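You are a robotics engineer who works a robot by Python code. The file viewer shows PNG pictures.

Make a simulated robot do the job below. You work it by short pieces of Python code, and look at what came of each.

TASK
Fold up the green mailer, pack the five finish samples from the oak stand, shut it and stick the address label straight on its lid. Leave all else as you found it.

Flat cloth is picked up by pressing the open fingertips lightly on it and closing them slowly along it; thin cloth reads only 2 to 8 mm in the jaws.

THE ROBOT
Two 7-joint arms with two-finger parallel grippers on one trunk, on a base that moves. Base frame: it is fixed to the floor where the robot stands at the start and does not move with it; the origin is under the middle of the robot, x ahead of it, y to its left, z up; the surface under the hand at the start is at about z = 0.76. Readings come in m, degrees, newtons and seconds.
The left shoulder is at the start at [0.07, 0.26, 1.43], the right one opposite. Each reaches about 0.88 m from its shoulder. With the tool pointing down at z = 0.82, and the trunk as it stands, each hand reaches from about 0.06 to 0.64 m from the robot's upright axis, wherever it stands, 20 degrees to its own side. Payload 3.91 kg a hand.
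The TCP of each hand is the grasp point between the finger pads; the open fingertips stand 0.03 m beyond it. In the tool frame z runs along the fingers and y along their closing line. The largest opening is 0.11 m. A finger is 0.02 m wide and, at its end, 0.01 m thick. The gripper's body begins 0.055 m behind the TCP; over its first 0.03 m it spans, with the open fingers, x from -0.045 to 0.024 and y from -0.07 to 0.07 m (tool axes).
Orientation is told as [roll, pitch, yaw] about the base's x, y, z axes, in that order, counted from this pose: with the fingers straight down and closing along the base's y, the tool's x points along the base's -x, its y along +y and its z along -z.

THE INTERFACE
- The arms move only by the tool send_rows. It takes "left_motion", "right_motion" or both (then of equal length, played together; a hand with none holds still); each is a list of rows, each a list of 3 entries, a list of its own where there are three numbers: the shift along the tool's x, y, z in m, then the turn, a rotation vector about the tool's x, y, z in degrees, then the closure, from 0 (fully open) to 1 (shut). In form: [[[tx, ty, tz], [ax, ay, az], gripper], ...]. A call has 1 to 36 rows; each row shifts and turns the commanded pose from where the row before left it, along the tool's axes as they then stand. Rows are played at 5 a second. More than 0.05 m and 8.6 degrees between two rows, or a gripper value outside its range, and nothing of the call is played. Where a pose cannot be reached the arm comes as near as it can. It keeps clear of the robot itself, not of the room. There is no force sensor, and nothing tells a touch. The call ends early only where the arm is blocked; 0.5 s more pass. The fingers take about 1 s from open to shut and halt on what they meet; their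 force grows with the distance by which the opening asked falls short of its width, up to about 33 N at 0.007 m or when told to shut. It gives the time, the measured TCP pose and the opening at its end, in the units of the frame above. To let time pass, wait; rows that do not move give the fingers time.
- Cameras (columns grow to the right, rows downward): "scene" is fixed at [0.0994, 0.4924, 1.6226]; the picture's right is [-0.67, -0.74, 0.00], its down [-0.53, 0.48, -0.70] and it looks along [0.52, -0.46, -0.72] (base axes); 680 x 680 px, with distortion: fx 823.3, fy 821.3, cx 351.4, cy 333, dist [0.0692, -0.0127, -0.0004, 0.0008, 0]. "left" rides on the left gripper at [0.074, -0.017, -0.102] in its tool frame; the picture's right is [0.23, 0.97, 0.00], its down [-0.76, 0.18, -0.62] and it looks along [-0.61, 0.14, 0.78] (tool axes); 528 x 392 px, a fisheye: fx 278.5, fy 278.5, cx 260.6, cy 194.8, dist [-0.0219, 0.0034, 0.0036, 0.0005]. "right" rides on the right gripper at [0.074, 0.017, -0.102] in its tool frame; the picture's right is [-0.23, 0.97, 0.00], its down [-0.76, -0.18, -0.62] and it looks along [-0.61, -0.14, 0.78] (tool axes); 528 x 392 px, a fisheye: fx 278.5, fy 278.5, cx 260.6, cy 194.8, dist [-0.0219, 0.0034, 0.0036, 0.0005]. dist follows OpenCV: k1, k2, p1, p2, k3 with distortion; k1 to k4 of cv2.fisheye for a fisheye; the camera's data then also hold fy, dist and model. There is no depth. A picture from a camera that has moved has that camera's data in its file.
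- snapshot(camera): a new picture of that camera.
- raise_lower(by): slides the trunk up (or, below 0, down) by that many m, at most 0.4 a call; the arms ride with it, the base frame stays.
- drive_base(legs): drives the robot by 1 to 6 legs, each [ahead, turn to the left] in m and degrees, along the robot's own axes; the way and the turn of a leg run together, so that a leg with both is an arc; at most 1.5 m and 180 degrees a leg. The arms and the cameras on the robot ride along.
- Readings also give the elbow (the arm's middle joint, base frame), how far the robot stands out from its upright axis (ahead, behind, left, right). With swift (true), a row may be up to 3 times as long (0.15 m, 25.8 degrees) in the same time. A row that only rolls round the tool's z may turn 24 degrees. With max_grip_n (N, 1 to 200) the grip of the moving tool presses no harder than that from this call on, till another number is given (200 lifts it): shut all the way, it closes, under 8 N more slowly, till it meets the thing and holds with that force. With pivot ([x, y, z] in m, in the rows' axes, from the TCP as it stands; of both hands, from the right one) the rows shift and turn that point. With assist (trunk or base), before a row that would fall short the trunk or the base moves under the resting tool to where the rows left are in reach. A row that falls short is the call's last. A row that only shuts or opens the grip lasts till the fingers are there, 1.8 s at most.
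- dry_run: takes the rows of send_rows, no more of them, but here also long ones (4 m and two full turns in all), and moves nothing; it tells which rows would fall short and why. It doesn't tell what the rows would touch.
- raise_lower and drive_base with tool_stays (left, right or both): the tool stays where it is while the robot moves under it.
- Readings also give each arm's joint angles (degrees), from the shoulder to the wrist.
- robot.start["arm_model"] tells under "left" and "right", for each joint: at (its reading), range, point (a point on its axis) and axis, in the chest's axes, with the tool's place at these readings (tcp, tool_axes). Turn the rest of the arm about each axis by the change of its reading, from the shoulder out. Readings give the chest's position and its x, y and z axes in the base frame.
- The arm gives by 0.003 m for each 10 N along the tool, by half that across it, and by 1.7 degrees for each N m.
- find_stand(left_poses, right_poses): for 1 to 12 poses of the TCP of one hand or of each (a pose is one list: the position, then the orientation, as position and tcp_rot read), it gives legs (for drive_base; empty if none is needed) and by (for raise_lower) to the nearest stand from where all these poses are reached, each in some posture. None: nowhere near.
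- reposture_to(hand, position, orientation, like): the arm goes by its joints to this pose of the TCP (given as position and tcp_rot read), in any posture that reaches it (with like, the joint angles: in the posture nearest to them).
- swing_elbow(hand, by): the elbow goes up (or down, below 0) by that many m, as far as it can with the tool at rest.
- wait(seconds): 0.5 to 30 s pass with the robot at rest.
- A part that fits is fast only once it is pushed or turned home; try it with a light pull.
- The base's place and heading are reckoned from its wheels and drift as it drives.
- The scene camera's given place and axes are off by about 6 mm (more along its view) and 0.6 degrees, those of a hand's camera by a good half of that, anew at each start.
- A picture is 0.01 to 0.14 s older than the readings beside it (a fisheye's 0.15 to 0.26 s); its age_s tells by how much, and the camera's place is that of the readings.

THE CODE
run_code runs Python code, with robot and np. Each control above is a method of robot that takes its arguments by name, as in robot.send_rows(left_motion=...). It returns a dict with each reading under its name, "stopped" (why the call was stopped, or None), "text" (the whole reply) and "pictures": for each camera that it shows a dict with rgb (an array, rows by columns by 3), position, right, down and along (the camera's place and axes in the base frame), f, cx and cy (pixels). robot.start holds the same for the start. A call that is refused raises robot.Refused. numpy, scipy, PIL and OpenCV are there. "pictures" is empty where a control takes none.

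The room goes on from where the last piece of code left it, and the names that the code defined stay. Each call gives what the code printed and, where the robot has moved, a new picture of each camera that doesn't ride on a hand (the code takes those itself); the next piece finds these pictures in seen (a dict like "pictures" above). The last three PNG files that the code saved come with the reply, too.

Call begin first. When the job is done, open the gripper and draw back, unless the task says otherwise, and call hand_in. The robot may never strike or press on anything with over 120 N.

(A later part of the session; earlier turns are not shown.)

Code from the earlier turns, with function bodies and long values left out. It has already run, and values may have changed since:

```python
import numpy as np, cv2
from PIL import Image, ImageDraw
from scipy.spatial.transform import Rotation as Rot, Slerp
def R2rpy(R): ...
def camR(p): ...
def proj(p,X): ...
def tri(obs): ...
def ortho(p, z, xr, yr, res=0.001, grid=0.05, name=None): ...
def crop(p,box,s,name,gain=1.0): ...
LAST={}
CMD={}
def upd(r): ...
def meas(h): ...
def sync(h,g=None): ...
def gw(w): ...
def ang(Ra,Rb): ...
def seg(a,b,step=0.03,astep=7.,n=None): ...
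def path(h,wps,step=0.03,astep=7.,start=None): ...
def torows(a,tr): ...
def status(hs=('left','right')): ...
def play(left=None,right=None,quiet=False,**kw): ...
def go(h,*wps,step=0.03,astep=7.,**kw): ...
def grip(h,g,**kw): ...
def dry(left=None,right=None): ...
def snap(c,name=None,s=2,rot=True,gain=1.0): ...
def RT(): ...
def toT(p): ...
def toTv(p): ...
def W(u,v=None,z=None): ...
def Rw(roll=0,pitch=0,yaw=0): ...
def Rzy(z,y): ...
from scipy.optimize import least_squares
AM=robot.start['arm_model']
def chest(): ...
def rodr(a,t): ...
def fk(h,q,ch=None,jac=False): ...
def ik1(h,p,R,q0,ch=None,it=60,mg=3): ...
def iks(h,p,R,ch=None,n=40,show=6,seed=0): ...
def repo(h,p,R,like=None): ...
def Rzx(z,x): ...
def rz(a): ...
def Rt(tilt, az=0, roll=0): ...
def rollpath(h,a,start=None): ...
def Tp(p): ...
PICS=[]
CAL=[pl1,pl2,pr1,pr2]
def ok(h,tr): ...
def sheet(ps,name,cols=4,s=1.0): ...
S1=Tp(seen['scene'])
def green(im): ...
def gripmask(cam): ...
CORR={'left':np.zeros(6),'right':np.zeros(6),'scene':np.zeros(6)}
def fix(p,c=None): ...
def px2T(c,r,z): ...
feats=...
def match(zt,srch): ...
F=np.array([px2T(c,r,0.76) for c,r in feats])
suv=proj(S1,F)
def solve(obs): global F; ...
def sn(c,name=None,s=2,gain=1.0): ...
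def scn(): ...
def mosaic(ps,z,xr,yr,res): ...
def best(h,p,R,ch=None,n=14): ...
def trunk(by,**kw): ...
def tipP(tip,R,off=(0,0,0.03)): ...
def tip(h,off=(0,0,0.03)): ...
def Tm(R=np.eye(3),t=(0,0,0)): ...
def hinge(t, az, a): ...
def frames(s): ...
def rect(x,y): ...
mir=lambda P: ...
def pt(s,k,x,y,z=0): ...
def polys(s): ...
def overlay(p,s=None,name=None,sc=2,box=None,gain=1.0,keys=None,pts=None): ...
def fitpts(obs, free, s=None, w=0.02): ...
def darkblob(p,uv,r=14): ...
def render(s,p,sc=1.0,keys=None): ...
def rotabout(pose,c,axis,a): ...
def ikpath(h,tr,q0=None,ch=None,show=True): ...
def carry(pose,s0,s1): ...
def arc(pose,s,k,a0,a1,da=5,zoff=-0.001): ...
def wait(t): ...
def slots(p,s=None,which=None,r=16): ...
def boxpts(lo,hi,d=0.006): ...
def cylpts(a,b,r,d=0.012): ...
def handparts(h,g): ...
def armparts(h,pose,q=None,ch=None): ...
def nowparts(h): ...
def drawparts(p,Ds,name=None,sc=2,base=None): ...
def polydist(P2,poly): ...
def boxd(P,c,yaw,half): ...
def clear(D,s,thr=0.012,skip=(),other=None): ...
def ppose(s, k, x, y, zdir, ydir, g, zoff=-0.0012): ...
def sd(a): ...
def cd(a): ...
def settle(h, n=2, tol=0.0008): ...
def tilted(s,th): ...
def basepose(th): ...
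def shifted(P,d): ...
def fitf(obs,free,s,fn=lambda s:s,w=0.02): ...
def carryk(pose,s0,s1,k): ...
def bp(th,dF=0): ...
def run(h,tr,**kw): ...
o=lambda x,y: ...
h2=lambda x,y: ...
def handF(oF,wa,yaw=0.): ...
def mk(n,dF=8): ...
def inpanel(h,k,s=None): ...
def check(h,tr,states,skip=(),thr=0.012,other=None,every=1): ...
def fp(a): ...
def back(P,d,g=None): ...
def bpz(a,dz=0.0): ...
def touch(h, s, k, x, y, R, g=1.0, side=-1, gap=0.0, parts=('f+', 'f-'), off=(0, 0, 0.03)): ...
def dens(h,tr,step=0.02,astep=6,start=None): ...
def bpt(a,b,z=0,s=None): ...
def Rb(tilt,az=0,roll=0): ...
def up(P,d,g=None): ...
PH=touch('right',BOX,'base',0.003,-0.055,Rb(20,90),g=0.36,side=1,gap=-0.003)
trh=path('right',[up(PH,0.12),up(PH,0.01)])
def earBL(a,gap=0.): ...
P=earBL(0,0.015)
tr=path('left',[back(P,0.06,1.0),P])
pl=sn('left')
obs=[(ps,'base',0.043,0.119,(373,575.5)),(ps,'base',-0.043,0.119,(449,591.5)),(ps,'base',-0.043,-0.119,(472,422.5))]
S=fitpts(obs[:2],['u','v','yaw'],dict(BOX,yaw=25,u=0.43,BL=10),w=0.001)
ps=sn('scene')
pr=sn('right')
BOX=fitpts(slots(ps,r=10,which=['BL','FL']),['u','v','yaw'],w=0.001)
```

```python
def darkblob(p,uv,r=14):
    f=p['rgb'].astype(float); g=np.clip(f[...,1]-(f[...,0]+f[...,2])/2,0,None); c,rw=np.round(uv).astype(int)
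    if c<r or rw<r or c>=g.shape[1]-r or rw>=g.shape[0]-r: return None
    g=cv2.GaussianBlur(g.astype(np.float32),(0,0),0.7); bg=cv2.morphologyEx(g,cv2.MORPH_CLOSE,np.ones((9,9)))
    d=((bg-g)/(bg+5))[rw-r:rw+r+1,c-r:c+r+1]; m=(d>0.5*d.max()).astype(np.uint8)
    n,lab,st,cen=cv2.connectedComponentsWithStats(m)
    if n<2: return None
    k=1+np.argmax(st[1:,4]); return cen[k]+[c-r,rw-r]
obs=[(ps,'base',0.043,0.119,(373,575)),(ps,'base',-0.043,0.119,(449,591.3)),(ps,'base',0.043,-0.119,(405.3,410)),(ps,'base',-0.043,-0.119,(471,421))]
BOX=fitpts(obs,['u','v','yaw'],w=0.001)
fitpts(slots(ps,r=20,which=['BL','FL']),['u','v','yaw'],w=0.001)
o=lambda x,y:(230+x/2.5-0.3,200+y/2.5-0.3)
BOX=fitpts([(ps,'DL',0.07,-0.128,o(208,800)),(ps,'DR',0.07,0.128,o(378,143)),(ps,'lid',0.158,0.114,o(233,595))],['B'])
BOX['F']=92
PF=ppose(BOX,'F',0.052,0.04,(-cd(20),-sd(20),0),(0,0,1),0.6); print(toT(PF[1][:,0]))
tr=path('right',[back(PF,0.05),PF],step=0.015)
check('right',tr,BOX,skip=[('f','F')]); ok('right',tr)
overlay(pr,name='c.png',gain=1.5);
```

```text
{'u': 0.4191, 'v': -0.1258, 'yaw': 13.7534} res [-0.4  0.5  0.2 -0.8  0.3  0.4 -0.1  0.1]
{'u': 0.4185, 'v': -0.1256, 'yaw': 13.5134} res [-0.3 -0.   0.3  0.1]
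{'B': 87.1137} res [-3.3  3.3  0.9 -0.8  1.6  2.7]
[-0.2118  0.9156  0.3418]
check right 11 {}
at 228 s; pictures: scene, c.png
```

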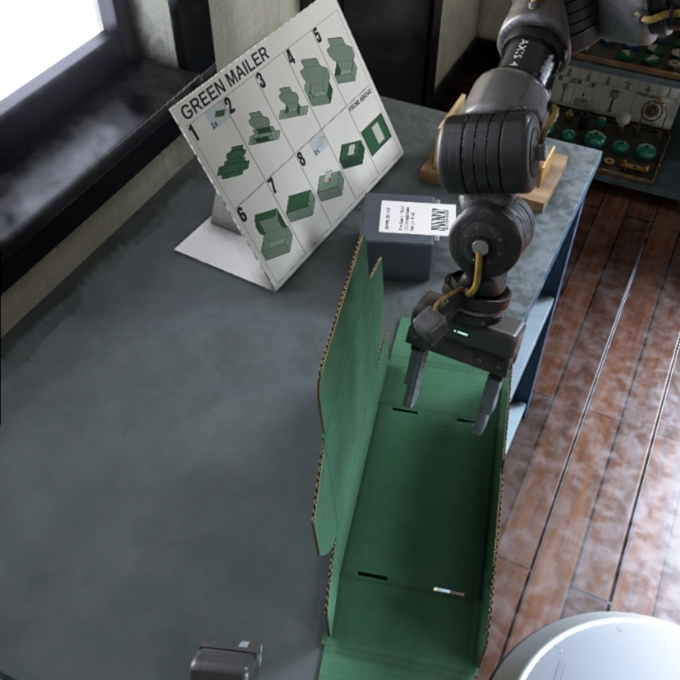

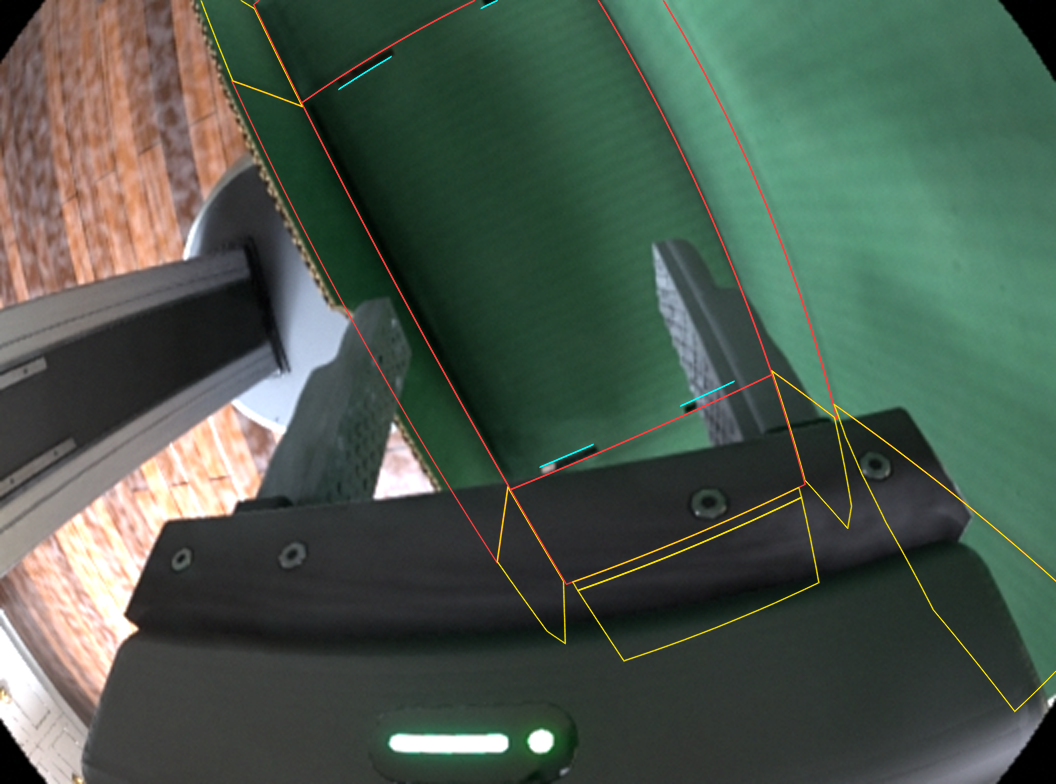

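```python
BOX['F']=90
PF=ppose(BOX,'F',0.052,0.04,(-cd(20),-sd(20),0),(0,0,1),0.6)
run('right',path('right',[back(PF,0.05),PF],step=0.015)); grip('right',1.0)
S=dict(BOX,u=0.475,v=-0.10,yaw=0.)
P=carry(CMD['right'],BOX,S)
run('right',path('right',[up(CMD['right'],0.002),up(P,0.002),P],step=0.008,astep=2))
BOX=S
ps=sn('scene'); BOX=fitpts(slots(ps,r=14,which=['BL','FL','BR']),['u','v','yaw'],w=0.001)
overlay(ps,name='b.png',box=(180,200,680,680),sc=2.2);
inpanel('right','F')
```

```text
right meas [ 0.3478 -0.1935  0.844 ] err [-0.0029  0.0008  0.0006] ang 0.3 w 0.0439 q [70.4, 18.2, -111.3, 113.1, -50.4, -22.7, -109.5] elb [ 0.4202 -0.502   1.1677]
right meas [ 0.3481 -0.1936  0.8447] err [-0.0026  0.0006  0.0013] ang 0.1 w 0.0025 q [70.5, 18.2, -111.3, 113.2, -50.5, -22.8, -109.3] elb [ 0.418  -0.5006  1.1683]
right meas [ 0.3901 -0.1505  0.8472] err [-0.0022 -0.0002  0.0038] ang 0.5 w 0.0025 q [70.1, 12.8, -108.4, 105.2, -50.7, -23.5, -98.3] elb [ 0.4248 -0.465   1.1645]
{'u': 0.4667, 'v': -0.101, 'yaw': 0.4372} res [ 0.8  0.8 -0.  -0.4 -0.8 -0.6]
tip [0.0558 0.0386 0.0046] y [0.0033 0.0001 1.    ] z [-0.9391 -0.3437  0.0031]
at 234 s; pictures: scene, b.png
```

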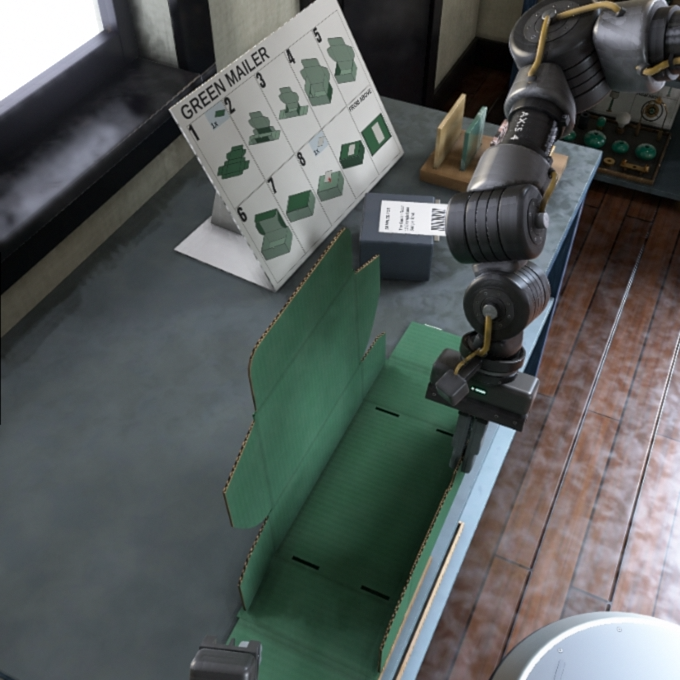

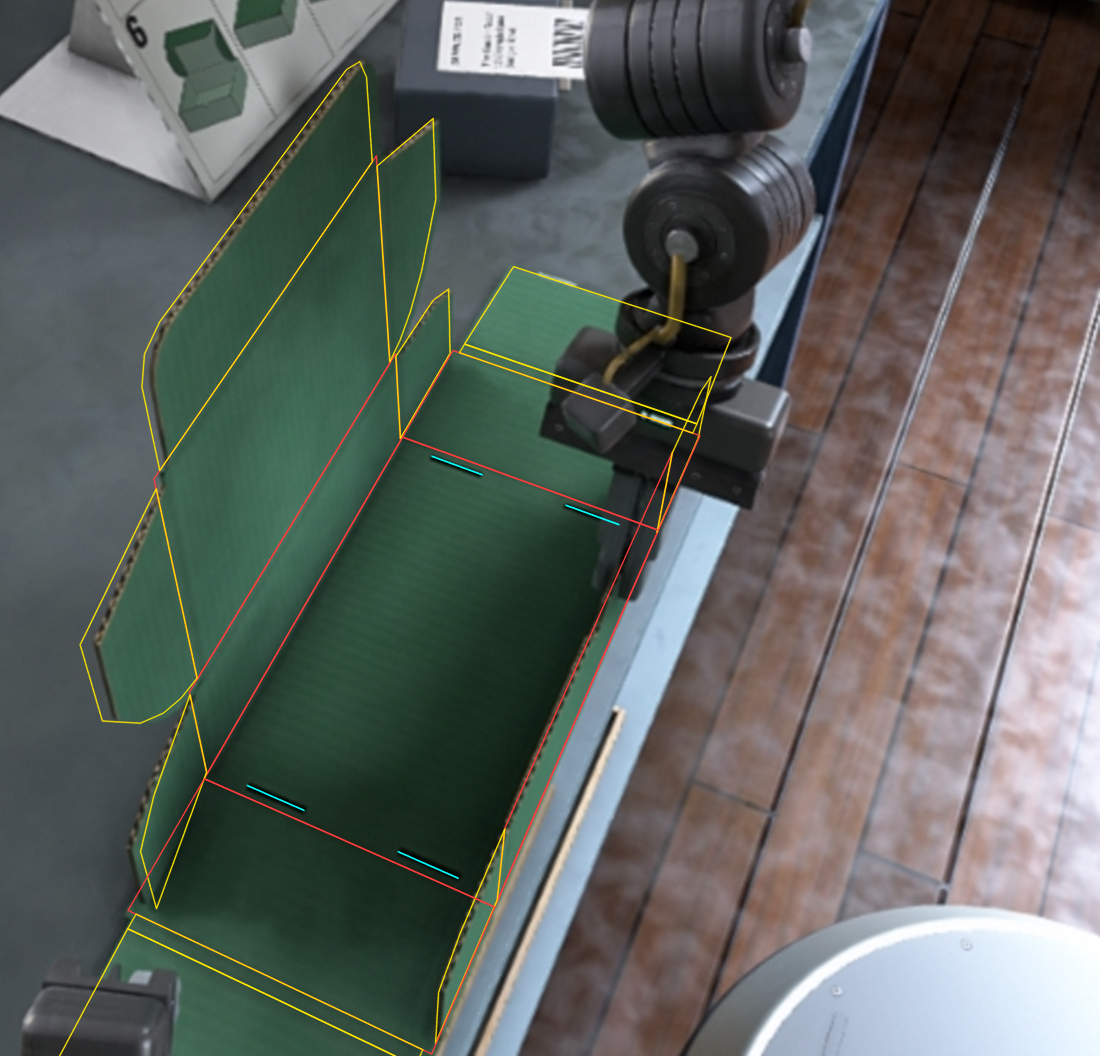

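```python
SOFF=np.array([0.0045,0.002,0.])
def sn(c,name=None,s=2,gain=1.0):
    p=Tp(snap(c,name,s,gain=gain)); p['cam']=c; p['t']=LAST['time_s']; p=fix(p)
    if c=='scene': p['position']=p['position']+SOFF
    PICS.append(p); return p
BOX['u']+=0.0045; BOX['v']+=0.002; BOX.update(BL=4,DL=6,B=88)
grip('right',0.9,quiet=True); grip('right',0.6,quiet=True)
Rv=Rt(55,60)
go('right',back(CMD['right'],0.05),quiet=True)
run('right',path('right',[(tipP((0.40,-0.30,0.95),Rv),Rv,0.0)]))
def sweep(h,tr,n=12,ch=None):
    rg=np.array(AM[h]['range']); res=[]
    for q0 in iks(h,tr[0][0],tr[0][1],ch,n=n,show=0)[:8]:
        out=ikpath(h,tr,q0,ch,show=False); Q=np.array([q for q,_ in out]); nb=sum(not o_ for _,o_ in out)
        res.append((nb,-np.minimum(Q-rg[:,0],rg[:,1]-Q).min(),Q))
    if not res: print('none'); return None
    res.sort(key=lambda a:a[:2]); print('bad',res[0][0],'margin %.0f'%-res[0][1],np.round(res[0][2][0]),np.round(res[0][2][-1])); return res[0][2]
angs=np.arange(4,142,8.); sts=[dict(BOX,BL=a,B=85) for a in angs]
for el in (55,62):
  for yd in (-1,):
    tr=[ppose(s,'BL',0.06,-0.046,(-cd(el),sd(el),0),(0,0,yd),1.0) for s in sts]
    print(el,yd); Q=sweep('left',tr)
    w={}
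    for P,s,q in zip(tr,sts,Q):
        for a,b,d in clear(armparts('left',P,q),s,0.015,skip=[('f','BL')]): w[a,b]=min(w.get((a,b),(99,)),(d,s['BL']))
    print(w)
```

```text
right meas [ 0.3837 -0.3213  0.969 ] err [-0.004   0.      0.0018] ang 0.1 w 0.1099 q [51.9, 64.3, -95.2, 135.2, -7.3, -24.2, -122.2] elb [ 0.2206 -0.7343  1.1829]
55 -1
bad 0 margin 3 [ 44.  32. -41.  60. -81.  -7.  15.] [  26.    4.  -44.   88.  -32. -112.  120.]
{('body', 'DL'): (11, np.float64(4.0))}
62 -1
bad 5 margin 3 [  75.   37. -112.   76.  -40.   18.   48.] [  22.   -0.  -31.   88.  -40. -112.  117.]
{('body', 'DL'): (-1, np.float64(4.0)), ('body', 'lid'): (9, np.float64(140.0))}
at 238 s; pictures: scene
```

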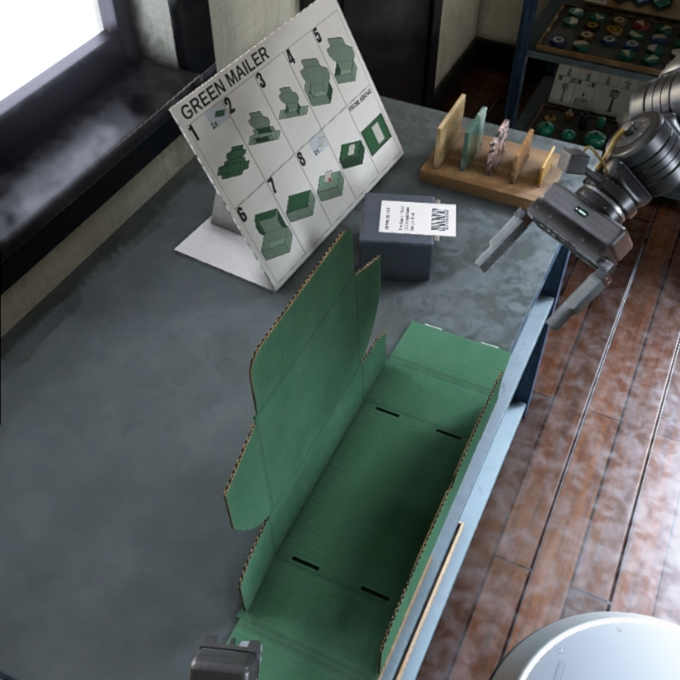

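```python
cp,cR=chest()
def eartr(k,el,yd,angs,B=85,x=0.06,y=0.046,s0=None):
    sg=-1 if k in('BL','FR') else 1; s0=s0 or BOX
    sts=[dict(s0,**{k:a,k[0]:B}) for a in angs]
    return [ppose(s,k,x,sg*y,(-cd(el),-sg*sd(el),0),(0,0,yd),1.0) for s in sts],sts
for zc in (1.30,1.36,1.42):
    ch=(np.array([cp[0],cp[1],zc]),cR); print('trunk',zc)
    for h,k,el,yd in (('left','BL',55,-1),('right','BR',55,1),('left','FL',90,1),('left','FL',90,-1),('right','FR',90,1),('right','FR',90,-1)):
        tr,sts=eartr(k,el,yd,np.arange(0,141,10.)); print(' ',h,k,el,yd,np.round(toT(tr[0][1][:,0]),1),end=' '); sweep(h,tr,n=10,ch=ch)
```

```text
trunk 1.3
  left BL 55 -1 [-0.1  0.8 -0.6] bad 0 margin 3 [ 49.  31. -47.  55. -81.  -3.  10.] [  26.    5.  -46.   89.  -28. -112.  118.]
  right BR 55 1 [-0.  -0.8 -0.6] bad 0 margin 3 [ 48.  20. -44.  55. -81. -12.  15.] [  32.   -8.  -52.   74.  -31. -110.  127.]
  left FL 90 1 [-0.  1.  0.] bad 0 margin 9 [  65.   37. -102.  120.  -75.  -35.   82.] [  75.   17. -112.  108.  -69.  -27.  -49.]
  left FL 90 -1 [ 0. -1. -0.] bad 0 margin 3 [  -5.    6.  -13.  122.   10. -111.   95.] [   3.   -7.  -12.  111.  -22. -112.  -17.]
  right FR 90 1 [-0.  1. -0.] bad 0 margin 4 [   0.    3.  -27.  117.    2. -111.  114.] [   7.  -14.  -20.  101.  -35. -111.    3.]
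  right FR 90 -1 [ 0. -1.  0.] bad 1 margin 3 [   5.   10.  -38.  117.   21. -112.  -72.] [   7.  -18.  -13.   99.  -50. -112. -169.]
trunk 1.36
  left BL 55 -1 [-0.1  0.8 -0.6] bad 0 margin 12 [  64.   32. -107.   57.  -38.   30.   34.] [  28.    2.  -45.   74.  -55. -103.  144.]
  right BR 55 1 [-0.  -0.8 -0.6] bad 0 margin 15 [  65.   22. -107.   57.  -37.   25.   40.] [ 35.  -8. -58.  60. -39. -99. 139.]
  left FL 90 1 [-0.  1.  0.] bad 0 margin 12 [ 51.  37. -91. 109. -72. -42.  66.] [  66.   17. -110.   98.  -65.  -31.  -60.]
  left FL 90 -1 [ 0. -1. -0.] bad 0 margin 10 [  -8.   -4.    3.  112.  -18. -100.  106.] [   4.  -13.    3.   98.  -63. -104.   10.]
  right FR 90 1 [-0.  1. -0.] bad 0 margin 10 [  -3.   -1.  -18.  108.  -17. -100.  124.] [  10.  -13.  -14.   87.  -66. -102.   31.]
  right FR 90 -1 [ 0. -1.  0.] bad 0 margin 9 [  -4.   -2.  -16.  107.  -22. -100.  -54.] [  11.  -14.  -13.   86.  -71. -103. -147.]
trunk 1.42
  left BL 55 -1 [-0.1  0.8 -0.6] bad 0 margin 24 [  57.   23. -107.   36.  -39.   38.   26.] [ 29.   5. -67.  67.   6. -91. 104.]
  right BR 55 1 [-0.  -0.8 -0.6] bad 0 margin 12 [  57.   13. -106.   35.  -39.   32.   30.] [ 32. -11. -71.  49.   9. -87. 104.]
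  left FL 90 1 [-0.  1.  0.] bad 0 margin 11 [ -8.   1.  -2. 102. -16. -88. -70.] [  11.    2.  -17.   84.  -73.  -86. -140.]
  left FL 90 -1 [ 0. -1. -0.] bad 0 margin 3 [ -6.   0.   5. 100. -46. -88. 133.] [ 14.   5. -22.  82. -81. -82.  53.]
  right FR 90 1 [-0.  1. -0.] bad 0 margin 9 [ -1.   3. -18.  95. -40. -89. 147.] [ 29.   2. -52.  71. -75. -69.  73.]
  right FR 90 -1 [ 0. -1.  0.] bad 0 margin 10 [ -1.   3. -19.  96. -33. -89. -39.] [  27.    1.  -49.   71.  -74.  -72. -111.]
at 238 s; pictures: none, as the robot has not moved
```

```python
trunk(0.07)
tr,sts=eartr('BL',55,-1,[BOX['BL']],B=BOX['B']); PE=tr[0]; PE[2]=0.65
Pp=back(PE,0.09)
print(toT(CMD['left'][0]),toT(Pp[0]),LAST['left_joint angles'])
t=path('left',[up(Pp,0.02),Pp]); check('left',t,BOX); run('left',t)
pl=sn('left'); overlay(pl,name='a.png',gain=1.2);
```

```text
chest [ 0.0089 -0.148   1.3695]
[0.487  0.1823 0.9384] [0.548  0.1522 0.9077] [52.9, 64.3, -89.5, 92.4, -24.1, 21.7, -46.5]
check left 13 {}
left meas [0.5492 0.1537 0.9108] err [0.0012 0.0015 0.0031] ang 0.4 w 0.039 q [59.0, 45.5, -81.7, 70.8, -55.3, 17.4, 26.5] elb [0.3325 0.3557 1.2248]
at 243 s; pictures: scene, a.png
```

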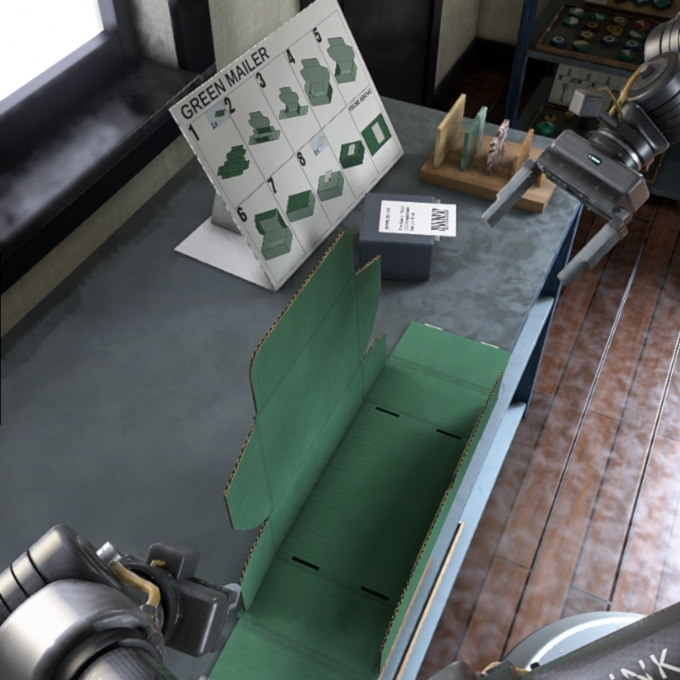

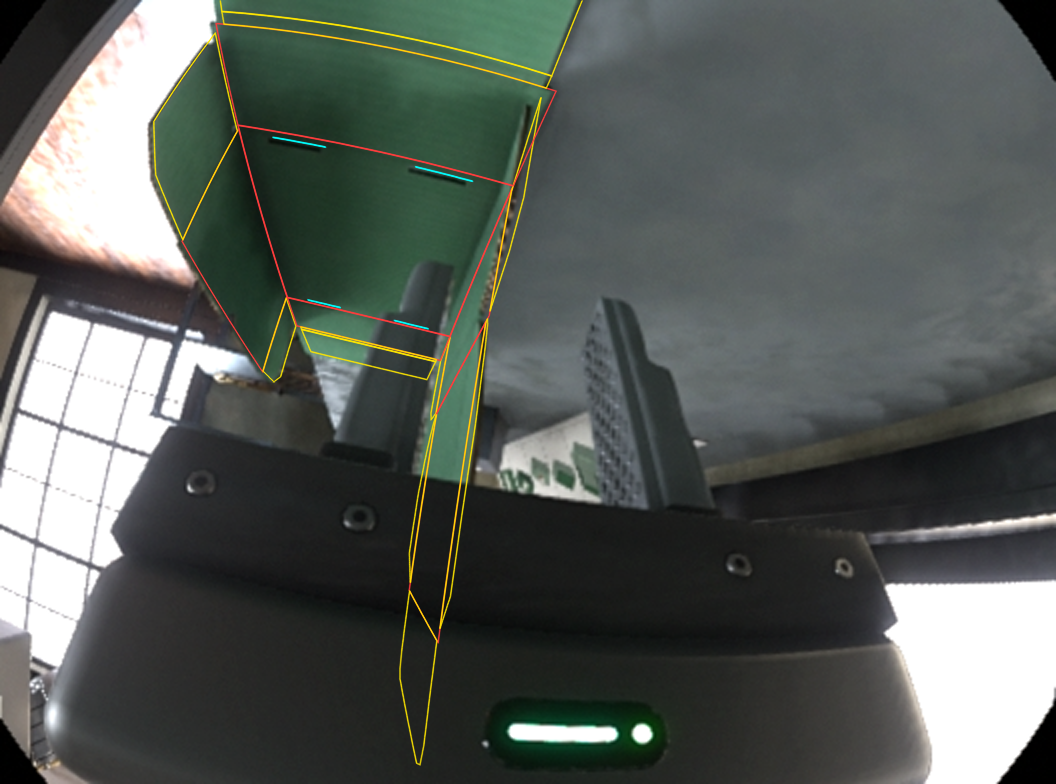

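```python
def fingers(p,h,sc=5,box=(120,90,420,270),gain=1.5):
    P,R=meas(h); w=LAST[h+'_gripper_width']/2
    im=cv2.resize(np.clip(p['rgb']*gain,0,255).astype(np.uint8),None,fx=sc,fy=sc,interpolation=cv2.INTER_CUBIC)
    for sg in (1,-1):
        L=np.array([(0.01,sg*w,-0.04),(0.01,sg*w,0.03),(-0.01,sg*w,0.03),(-0.01,sg*w,-0.04)]); L2=np.array([(0.01,sg*w,0.03),(0.01,sg*(w+0.01),0.03),(0.01,sg*(w+0.01),0.0)])
        for l in (L,L2):
            Q=np.concatenate([np.linspace(l[i],l[i+1],6) for i in range(len(l)-1)])
            uv=(proj(p,toT(Q@R.T+P))+0.5)*sc-0.5; cv2.polylines(im,[uv.astype(np.int32)],False,(255,0,0),1)
    return im[box[1]*sc:box[3]*sc,box[0]*sc:box[2]*sc]
pr=sn('right')
Image.fromarray(fingers(pl,'left')).save('a.png'); Image.fromarray(fingers(pr,'right')).save('b.png')
```

```text
at 243 s; pictures: a.png, b.png
```

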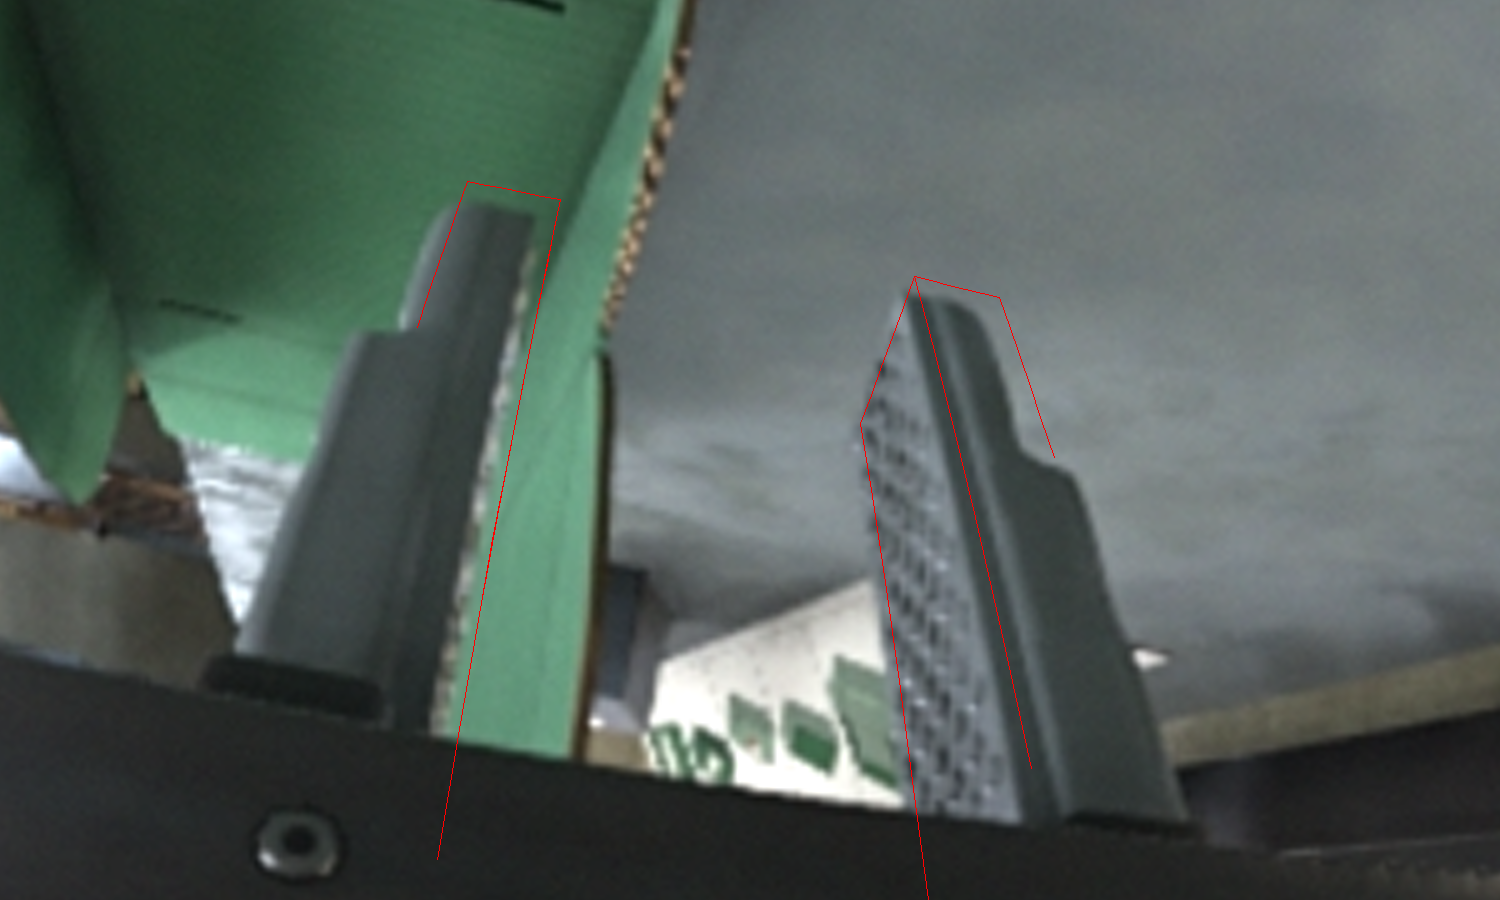

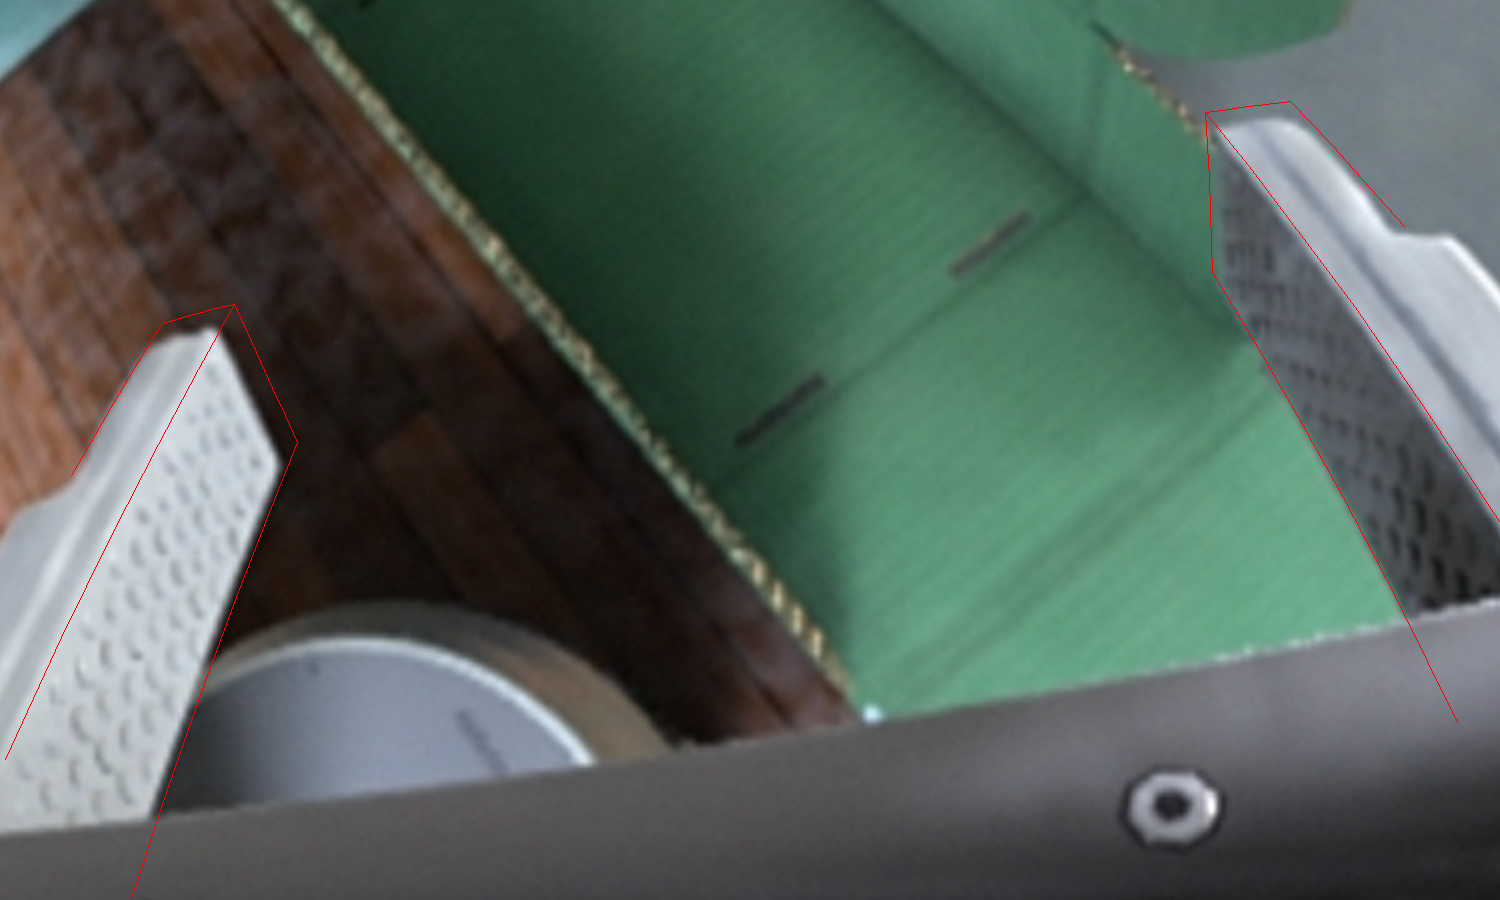

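```python
def unfix(p):
    c=CORR[p['cam']]; q=dict(p); M=Rot.from_rotvec(c[3:]).as_matrix().T@camR(p); q['right'],q['down'],q['along']=M; q['position']=p['position']-M.T@c[:3]; return q
FO=[]
for p,h,pts_ in ((pl,'left',[(0.01,-1,533,213),(0.01,1,905,293),(-0.01,1,857,432)]),(pr,'right',[(0.01,-1,213,327),(-0.01,-1,280,465),(0.01,1,1211,128),(-0.01,1,1222,283)])):
    P,R=meas(h); w=LAST[h+'_gripper_width']/2
    for x,sg,c,r in pts_: FO.append((unfix(p),toT(P),RT().T@R,x,sg,w,np.array([120+(c+0.5)/5-0.5,90+(r+0.5)/5-0.5])))
OBS=match(F[0,2],8)
def res(x):
    C={'left':x[:6],'right':x[6:12],'scene':x[12:18]}; P=np.c_[x[22:].reshape(-1,2),np.full(len(feats),x[18])]
    qs=[fix(p,C[p['cam']]) for p in CAL]; out=[]
    for i in range(len(CAL)):
        o_=[(j,uv) for ii,j,uv in OBS if ii==i]
        if o_: out.append((proj(qs[i],P[[j for j,_ in o_]])-np.array([uv for _,uv in o_])).ravel())
    out.append(2*(proj(fix(S1,C['scene']),P)-suv).ravel())
    out+= [x[:3]/0.004,x[3:6]/0.007,x[6:9]/0.004,x[9:12]/0.007,x[12:15]/0.02,x[15:18]/0.02,x[19:22]/0.001,[(x[18]-0.7632)/0.0005]]
    for p,P_,R_,fx,sg,w,uv in FO: out.append(2*(proj(fix(p,C[p['cam']]),P_+R_@[fx+np.sign(fx)*x[19],sg*(w+x[20]),0.03+x[21]])[0]-uv))
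    return np.concatenate(out)
x0=np.r_[CORR['left'],CORR['right'],CORR['scene'],F[0,2],0,0,0,F[:,:2].ravel()]
s=least_squares(res,x0,x_scale=0.001); x=s.x
print(np.sqrt(np.mean(s.fun**2)),x[:22],s.fun[-14:]/2)
pl0=unfix(pl)
CORR.update(left=x[:6],right=x[6:12],scene=x[12:18])
pl=fix(pl0); ps=sn('scene')
print('left');A=fitpts(slots(pl,which=['BL','FL'],r=14),['u','v','yaw'],w=0.3); print('right');fitpts(slots(sn('right'),which=['BR','FR'],r=12),['u','v','yaw'],w=0.3); print('scene');fitpts(slots(ps,r=14),['u','v','yaw']);
```

```text
0.8396079099295076 [ 0.002   0.0011 -0.0041  0.0037 -0.0012  0.0075  0.0004  0.0026  0.0023  0.0019  0.0032  0.007   0.0173 -0.0084 -0.0016  0.02    0.0011  0.0047  0.7629
 -0.0003  0.0009 -0.0022] [ 0.1711 -0.1846  0.5431 -0.0678 -0.2468  0.4198  0.5503 -0.1513 -0.3254 -1.148   0.5378  0.1216 -0.4031  0.476 ]
left
{'u': 0.4698, 'v': -0.1013, 'yaw': 1.3518} res [-0.5  0.1  0.7 -0.3]
right
{'u': 0.469, 'v': -0.0991, 'yaw': -0.2573} res [-0.5 -0.1  0.7 -0.2]
scene
{'u': 0.4707, 'v': -0.0988, 'yaw': 0.511} res [ 0.2 -0.   0.   0.2 -0.2 -0.1 -0.  -0.1]
at 243 s; pictures: none, as the robot has not moved
```

```python
BOX.update(u=0.470,v=-0.100,yaw=0.6)
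def goto_exact(h,P,**kw):
    go(h,P,quiet=True,**kw); settle(h,1,0.0012); return P
tr,sts=eartr('BL',55,-1,[BOX['BL']],B=BOX['B']); PE=tr[0]; PE[2]=0.65
t=path('left',[back(PE,0.03),PE],step=0.015); check('left',t,BOX,skip=[('f','BL')]); run('left',t); 
grip('left',1.0)
angs=list(np.arange(6,141,5.)); tr,sts=eartr('BL',55,-1,angs,B=85)
if ok('left',tr):
    play(left=tr[:12]); S=sts[11]
    pl=sn('left'); ps=sn('scene'); overlay(pl,S,name='a.png',gain=1.2); overlay(ps,S,name='b.png',box=(180,200,680,680),sc=2.2);
```

```text
check left 7 {('body', 'DL'): (11, 6)}
left meas [0.5469 0.0973 0.8349] err [-0.0008 -0.0026  0.001 ] ang 0.5 w 0.039 q [53.2, 35.6, -83.2, 60.6, -48.9, 15.6, 23.8] elb [0.3429 0.3081 1.1781]
left meas [0.5469 0.0979 0.8345] err [-0.0008 -0.002   0.0006] ang 0.6 w 0.0016 q [53.3, 35.6, -83.3, 60.7, -49.0, 15.5, 23.8] elb [0.3466 0.3039 1.1771]
left meas [0.4902 0.0606 0.8407] err [ 0.001  -0.0001  0.0014] ang 0.5 w 0.0016 q [32.8, 42.6, -70.6, 99.1, -28.8, -39.3, 76.6] elb [0.2528 0.3466 1.1265]
at 248 s; pictures: scene, a.png, b.png
```

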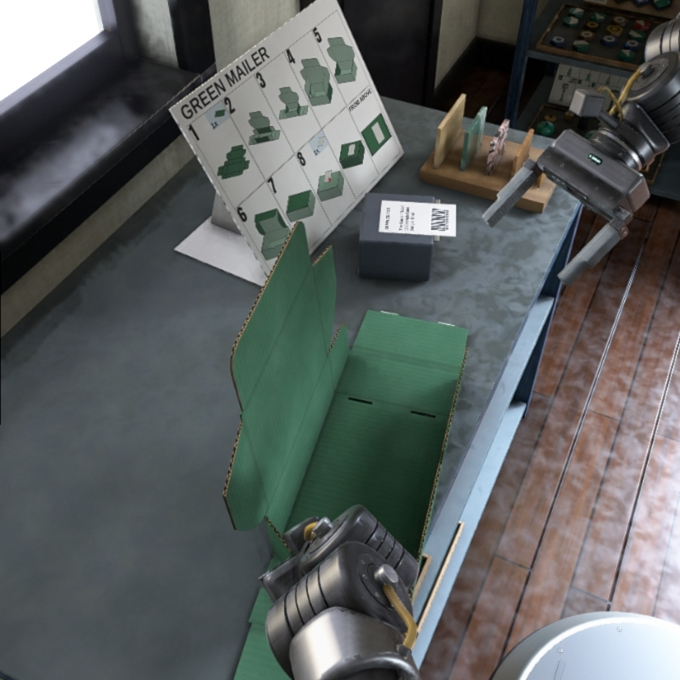

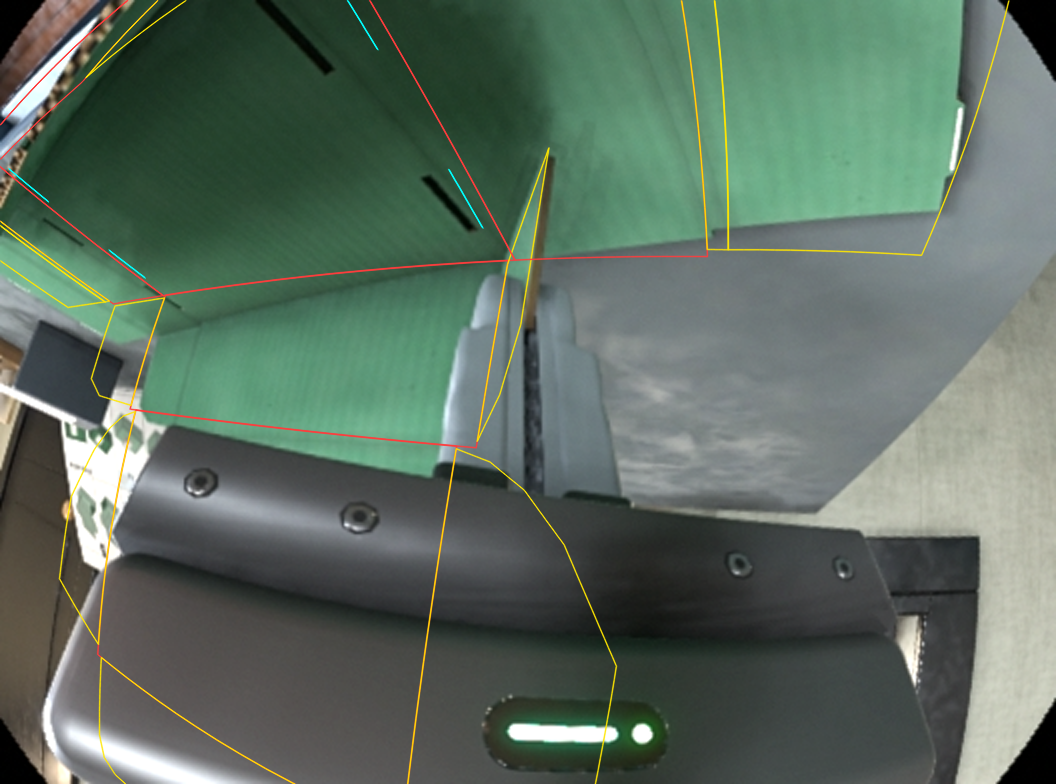

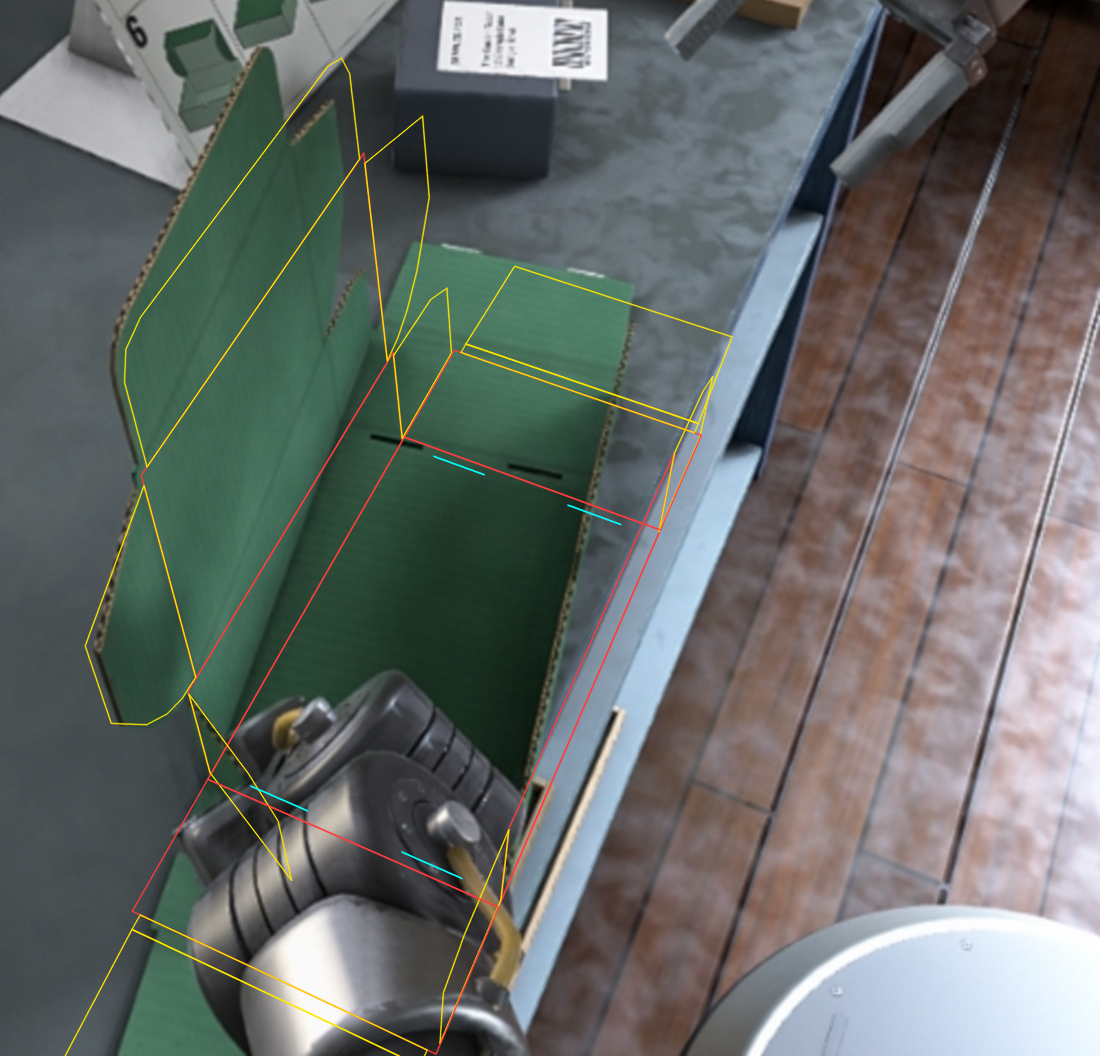

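```python
HP=pt(sts[11],'BL',0,0)   # ear hinge foot, held by the left hand
def yawabout(s,c,yaw):
    t=dict(s); d=rz(yaw-s['yaw'])@(np.array([s['u'],s['v'],0])-[c[0],c[1],0]); t.update(u=c[0]+d[0],v=c[1]+d[1],yaw=yaw); return t
S=yawabout(dict(sts[11],BL=51),HP,10.5)
S=fitpts(slots(ps,S,which=['BR','FR'])+slots(pl,S,which=['BL'],r=20),['u','v','yaw'],S); S['F']=90; S['BL']=61-(S['yaw']-0.6)
BOX=S
PF=ppose(BOX,'F',0.045,0.09,(-cd(35),-sd(35),0),(0,0,1),0.65)
t=path('right',[back(PF,0.07),PF],step=0.02); check('right',t,BOX,skip=[('f','F'),('f','FR')],other=nowparts('left'))
run('right',t); grip('right',0.93)
t=[carry(CMD['right'],BOX,yawabout(BOX,HP,y)) for y in np.linspace(BOX['yaw'],-5,9)[1:]]
run('right',t); S=yawabout(dict(BOX,BL=64),HP,-3); ps=sn('scene'); pl=sn('left')
S=fitpts(slots(ps,S,which=['BR'])+slots(pl,S,which=['BL'],r=20),['u','v','yaw'],S); S['BL']=61-(S['yaw']-0.6); BOX=S
overlay(pl,S,name='a.png',gain=1.2); overlay(ps,S,name='b.png',box=(180,200,680,680),sc=2.2);
```

```text
{'u': 0.492, 'v': -0.1116, 'yaw': 10.6717} res [ 0.9 -1.4  0.1 -1.   1.2 -0.6]
check right 13 {}
right meas [ 0.4309 -0.2328  0.8316] err [ 0.0003 -0.0005 -0.0012] ang 0.3 w 0.0381 q [58.9, 27.0, -107.2, 86.2, -32.2, 1.1, -141.0] elb [ 0.3681 -0.5559  1.1841]
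right meas [ 0.4303 -0.2321  0.8323] err [-0.0003  0.0002 -0.0005] ang 0.3 w 0.0083 q [59.0, 26.9, -107.2, 85.9, -32.3, 1.3, -141.0] elb [ 0.3681 -0.5559  1.1841]
right meas [ 0.3645 -0.1922  0.8334] err [-0.0017 -0.0017  0.0006] ang 0.2 w 0.0074 q [50.3, 28.3, -104.4, 101.0, -25.2, -22.8, -128.3] elb [ 0.3358 -0.5634  1.145 ]
{'u': 0.4611, 'v': -0.0917, 'yaw': -3.6318} res [-0.1  0.2 -0.1  0.1]
at 255 s; pictures: scene, a.png, b.png
```

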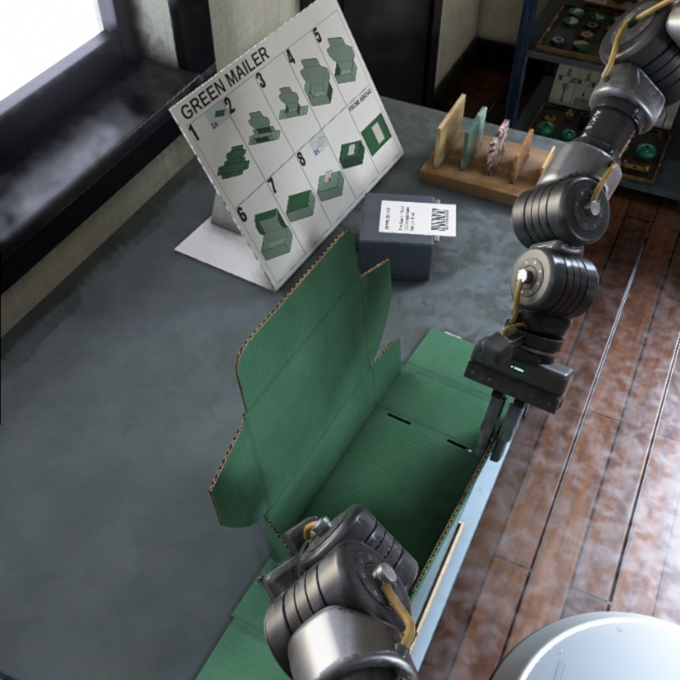

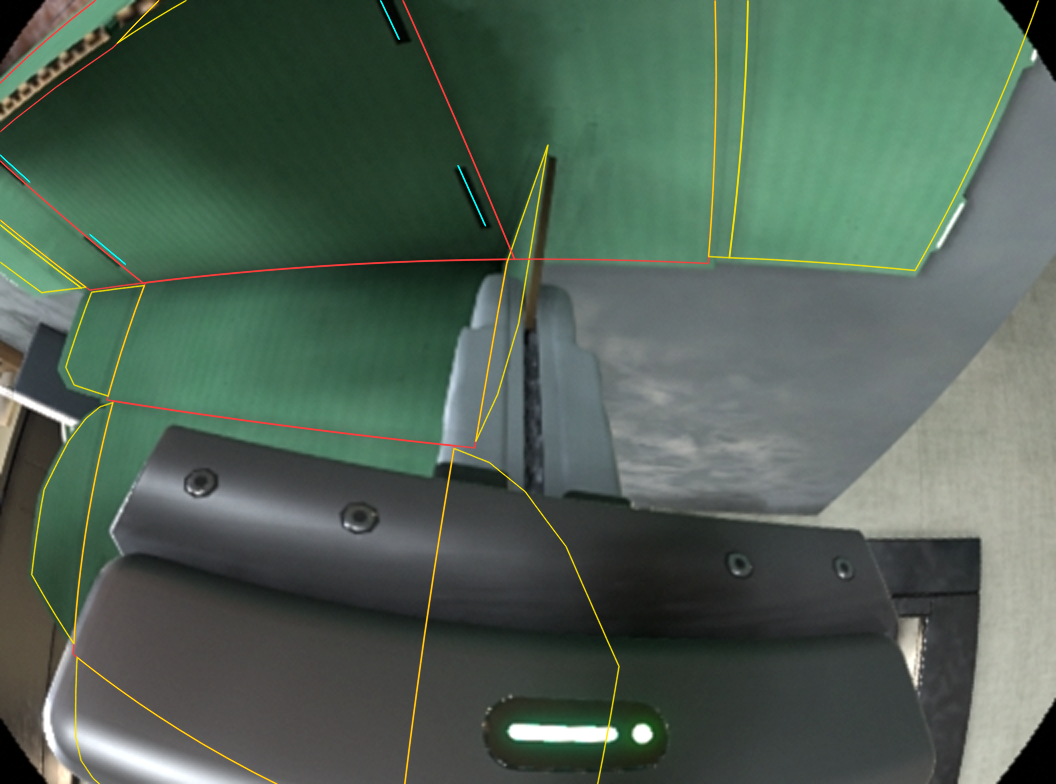

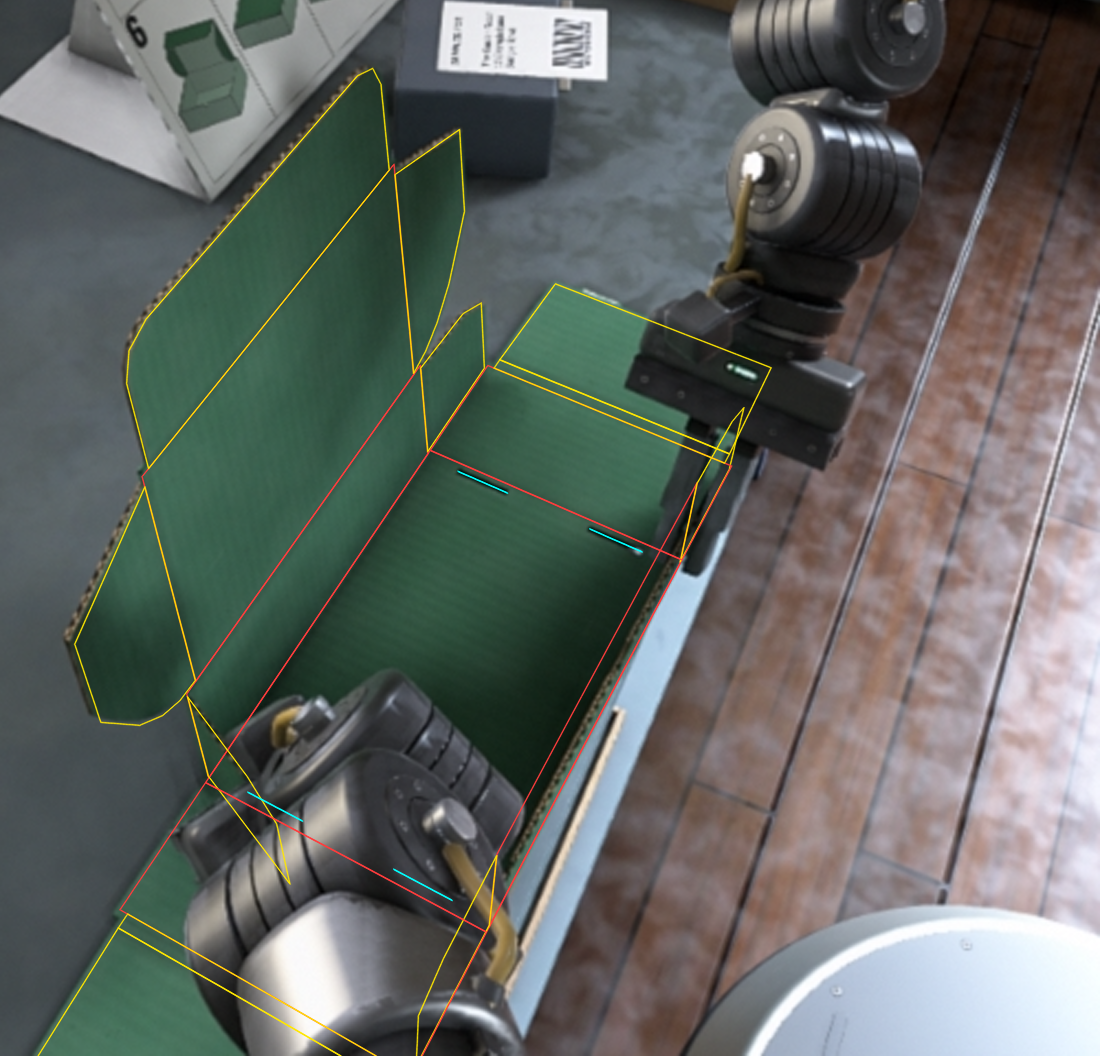

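```python
P0=list(CMD['left']); B0=dict(BOX)
angs=list(np.arange(70,139,4.)); sts=[dict(B0,BL=a) for a in angs]
tr=[carryk(P0,B0,s,'BL') for s in sts]
check('left',tr,sts,skip=[('f','BL')],other=nowparts('right'))
run('left',tr)
pl=sn('left'); overlay(pl,sts[-1],name='a.png',gain=1.2)
run('left',[carryk(P0,B0,dict(B0,BL=a),'BL') for a in np.arange(133,92,-5.)])
grip('left',0.9,quiet=True); grip('left',0.6,quiet=True); BOX['BL']=93
pl=sn('left'); overlay(pl,name='b.png',gain=1.2);
```

```text
check left 18 {('w6', 'o_cam'): (18, 17)}
left meas [ 0.5028 -0.0284  0.8402] err [0.0008 0.0006 0.0025] ang 0.4 w 0.0016 q [27.8, 10.6, -61.8, 83.2, -10.8, -97.5, 110.1] elb [0.2712 0.1515 1.0437]
left meas [0.479  0.0258 0.8421] err [-0.0012  0.0006  0.0022] ang 0.4 w 0.0016 q [27.4, 32.6, -66.3, 102.0, -27.0, -67.8, 95.1] elb [0.2464 0.2885 1.0792]
at 263 s; pictures: scene, a.png, b.png
```

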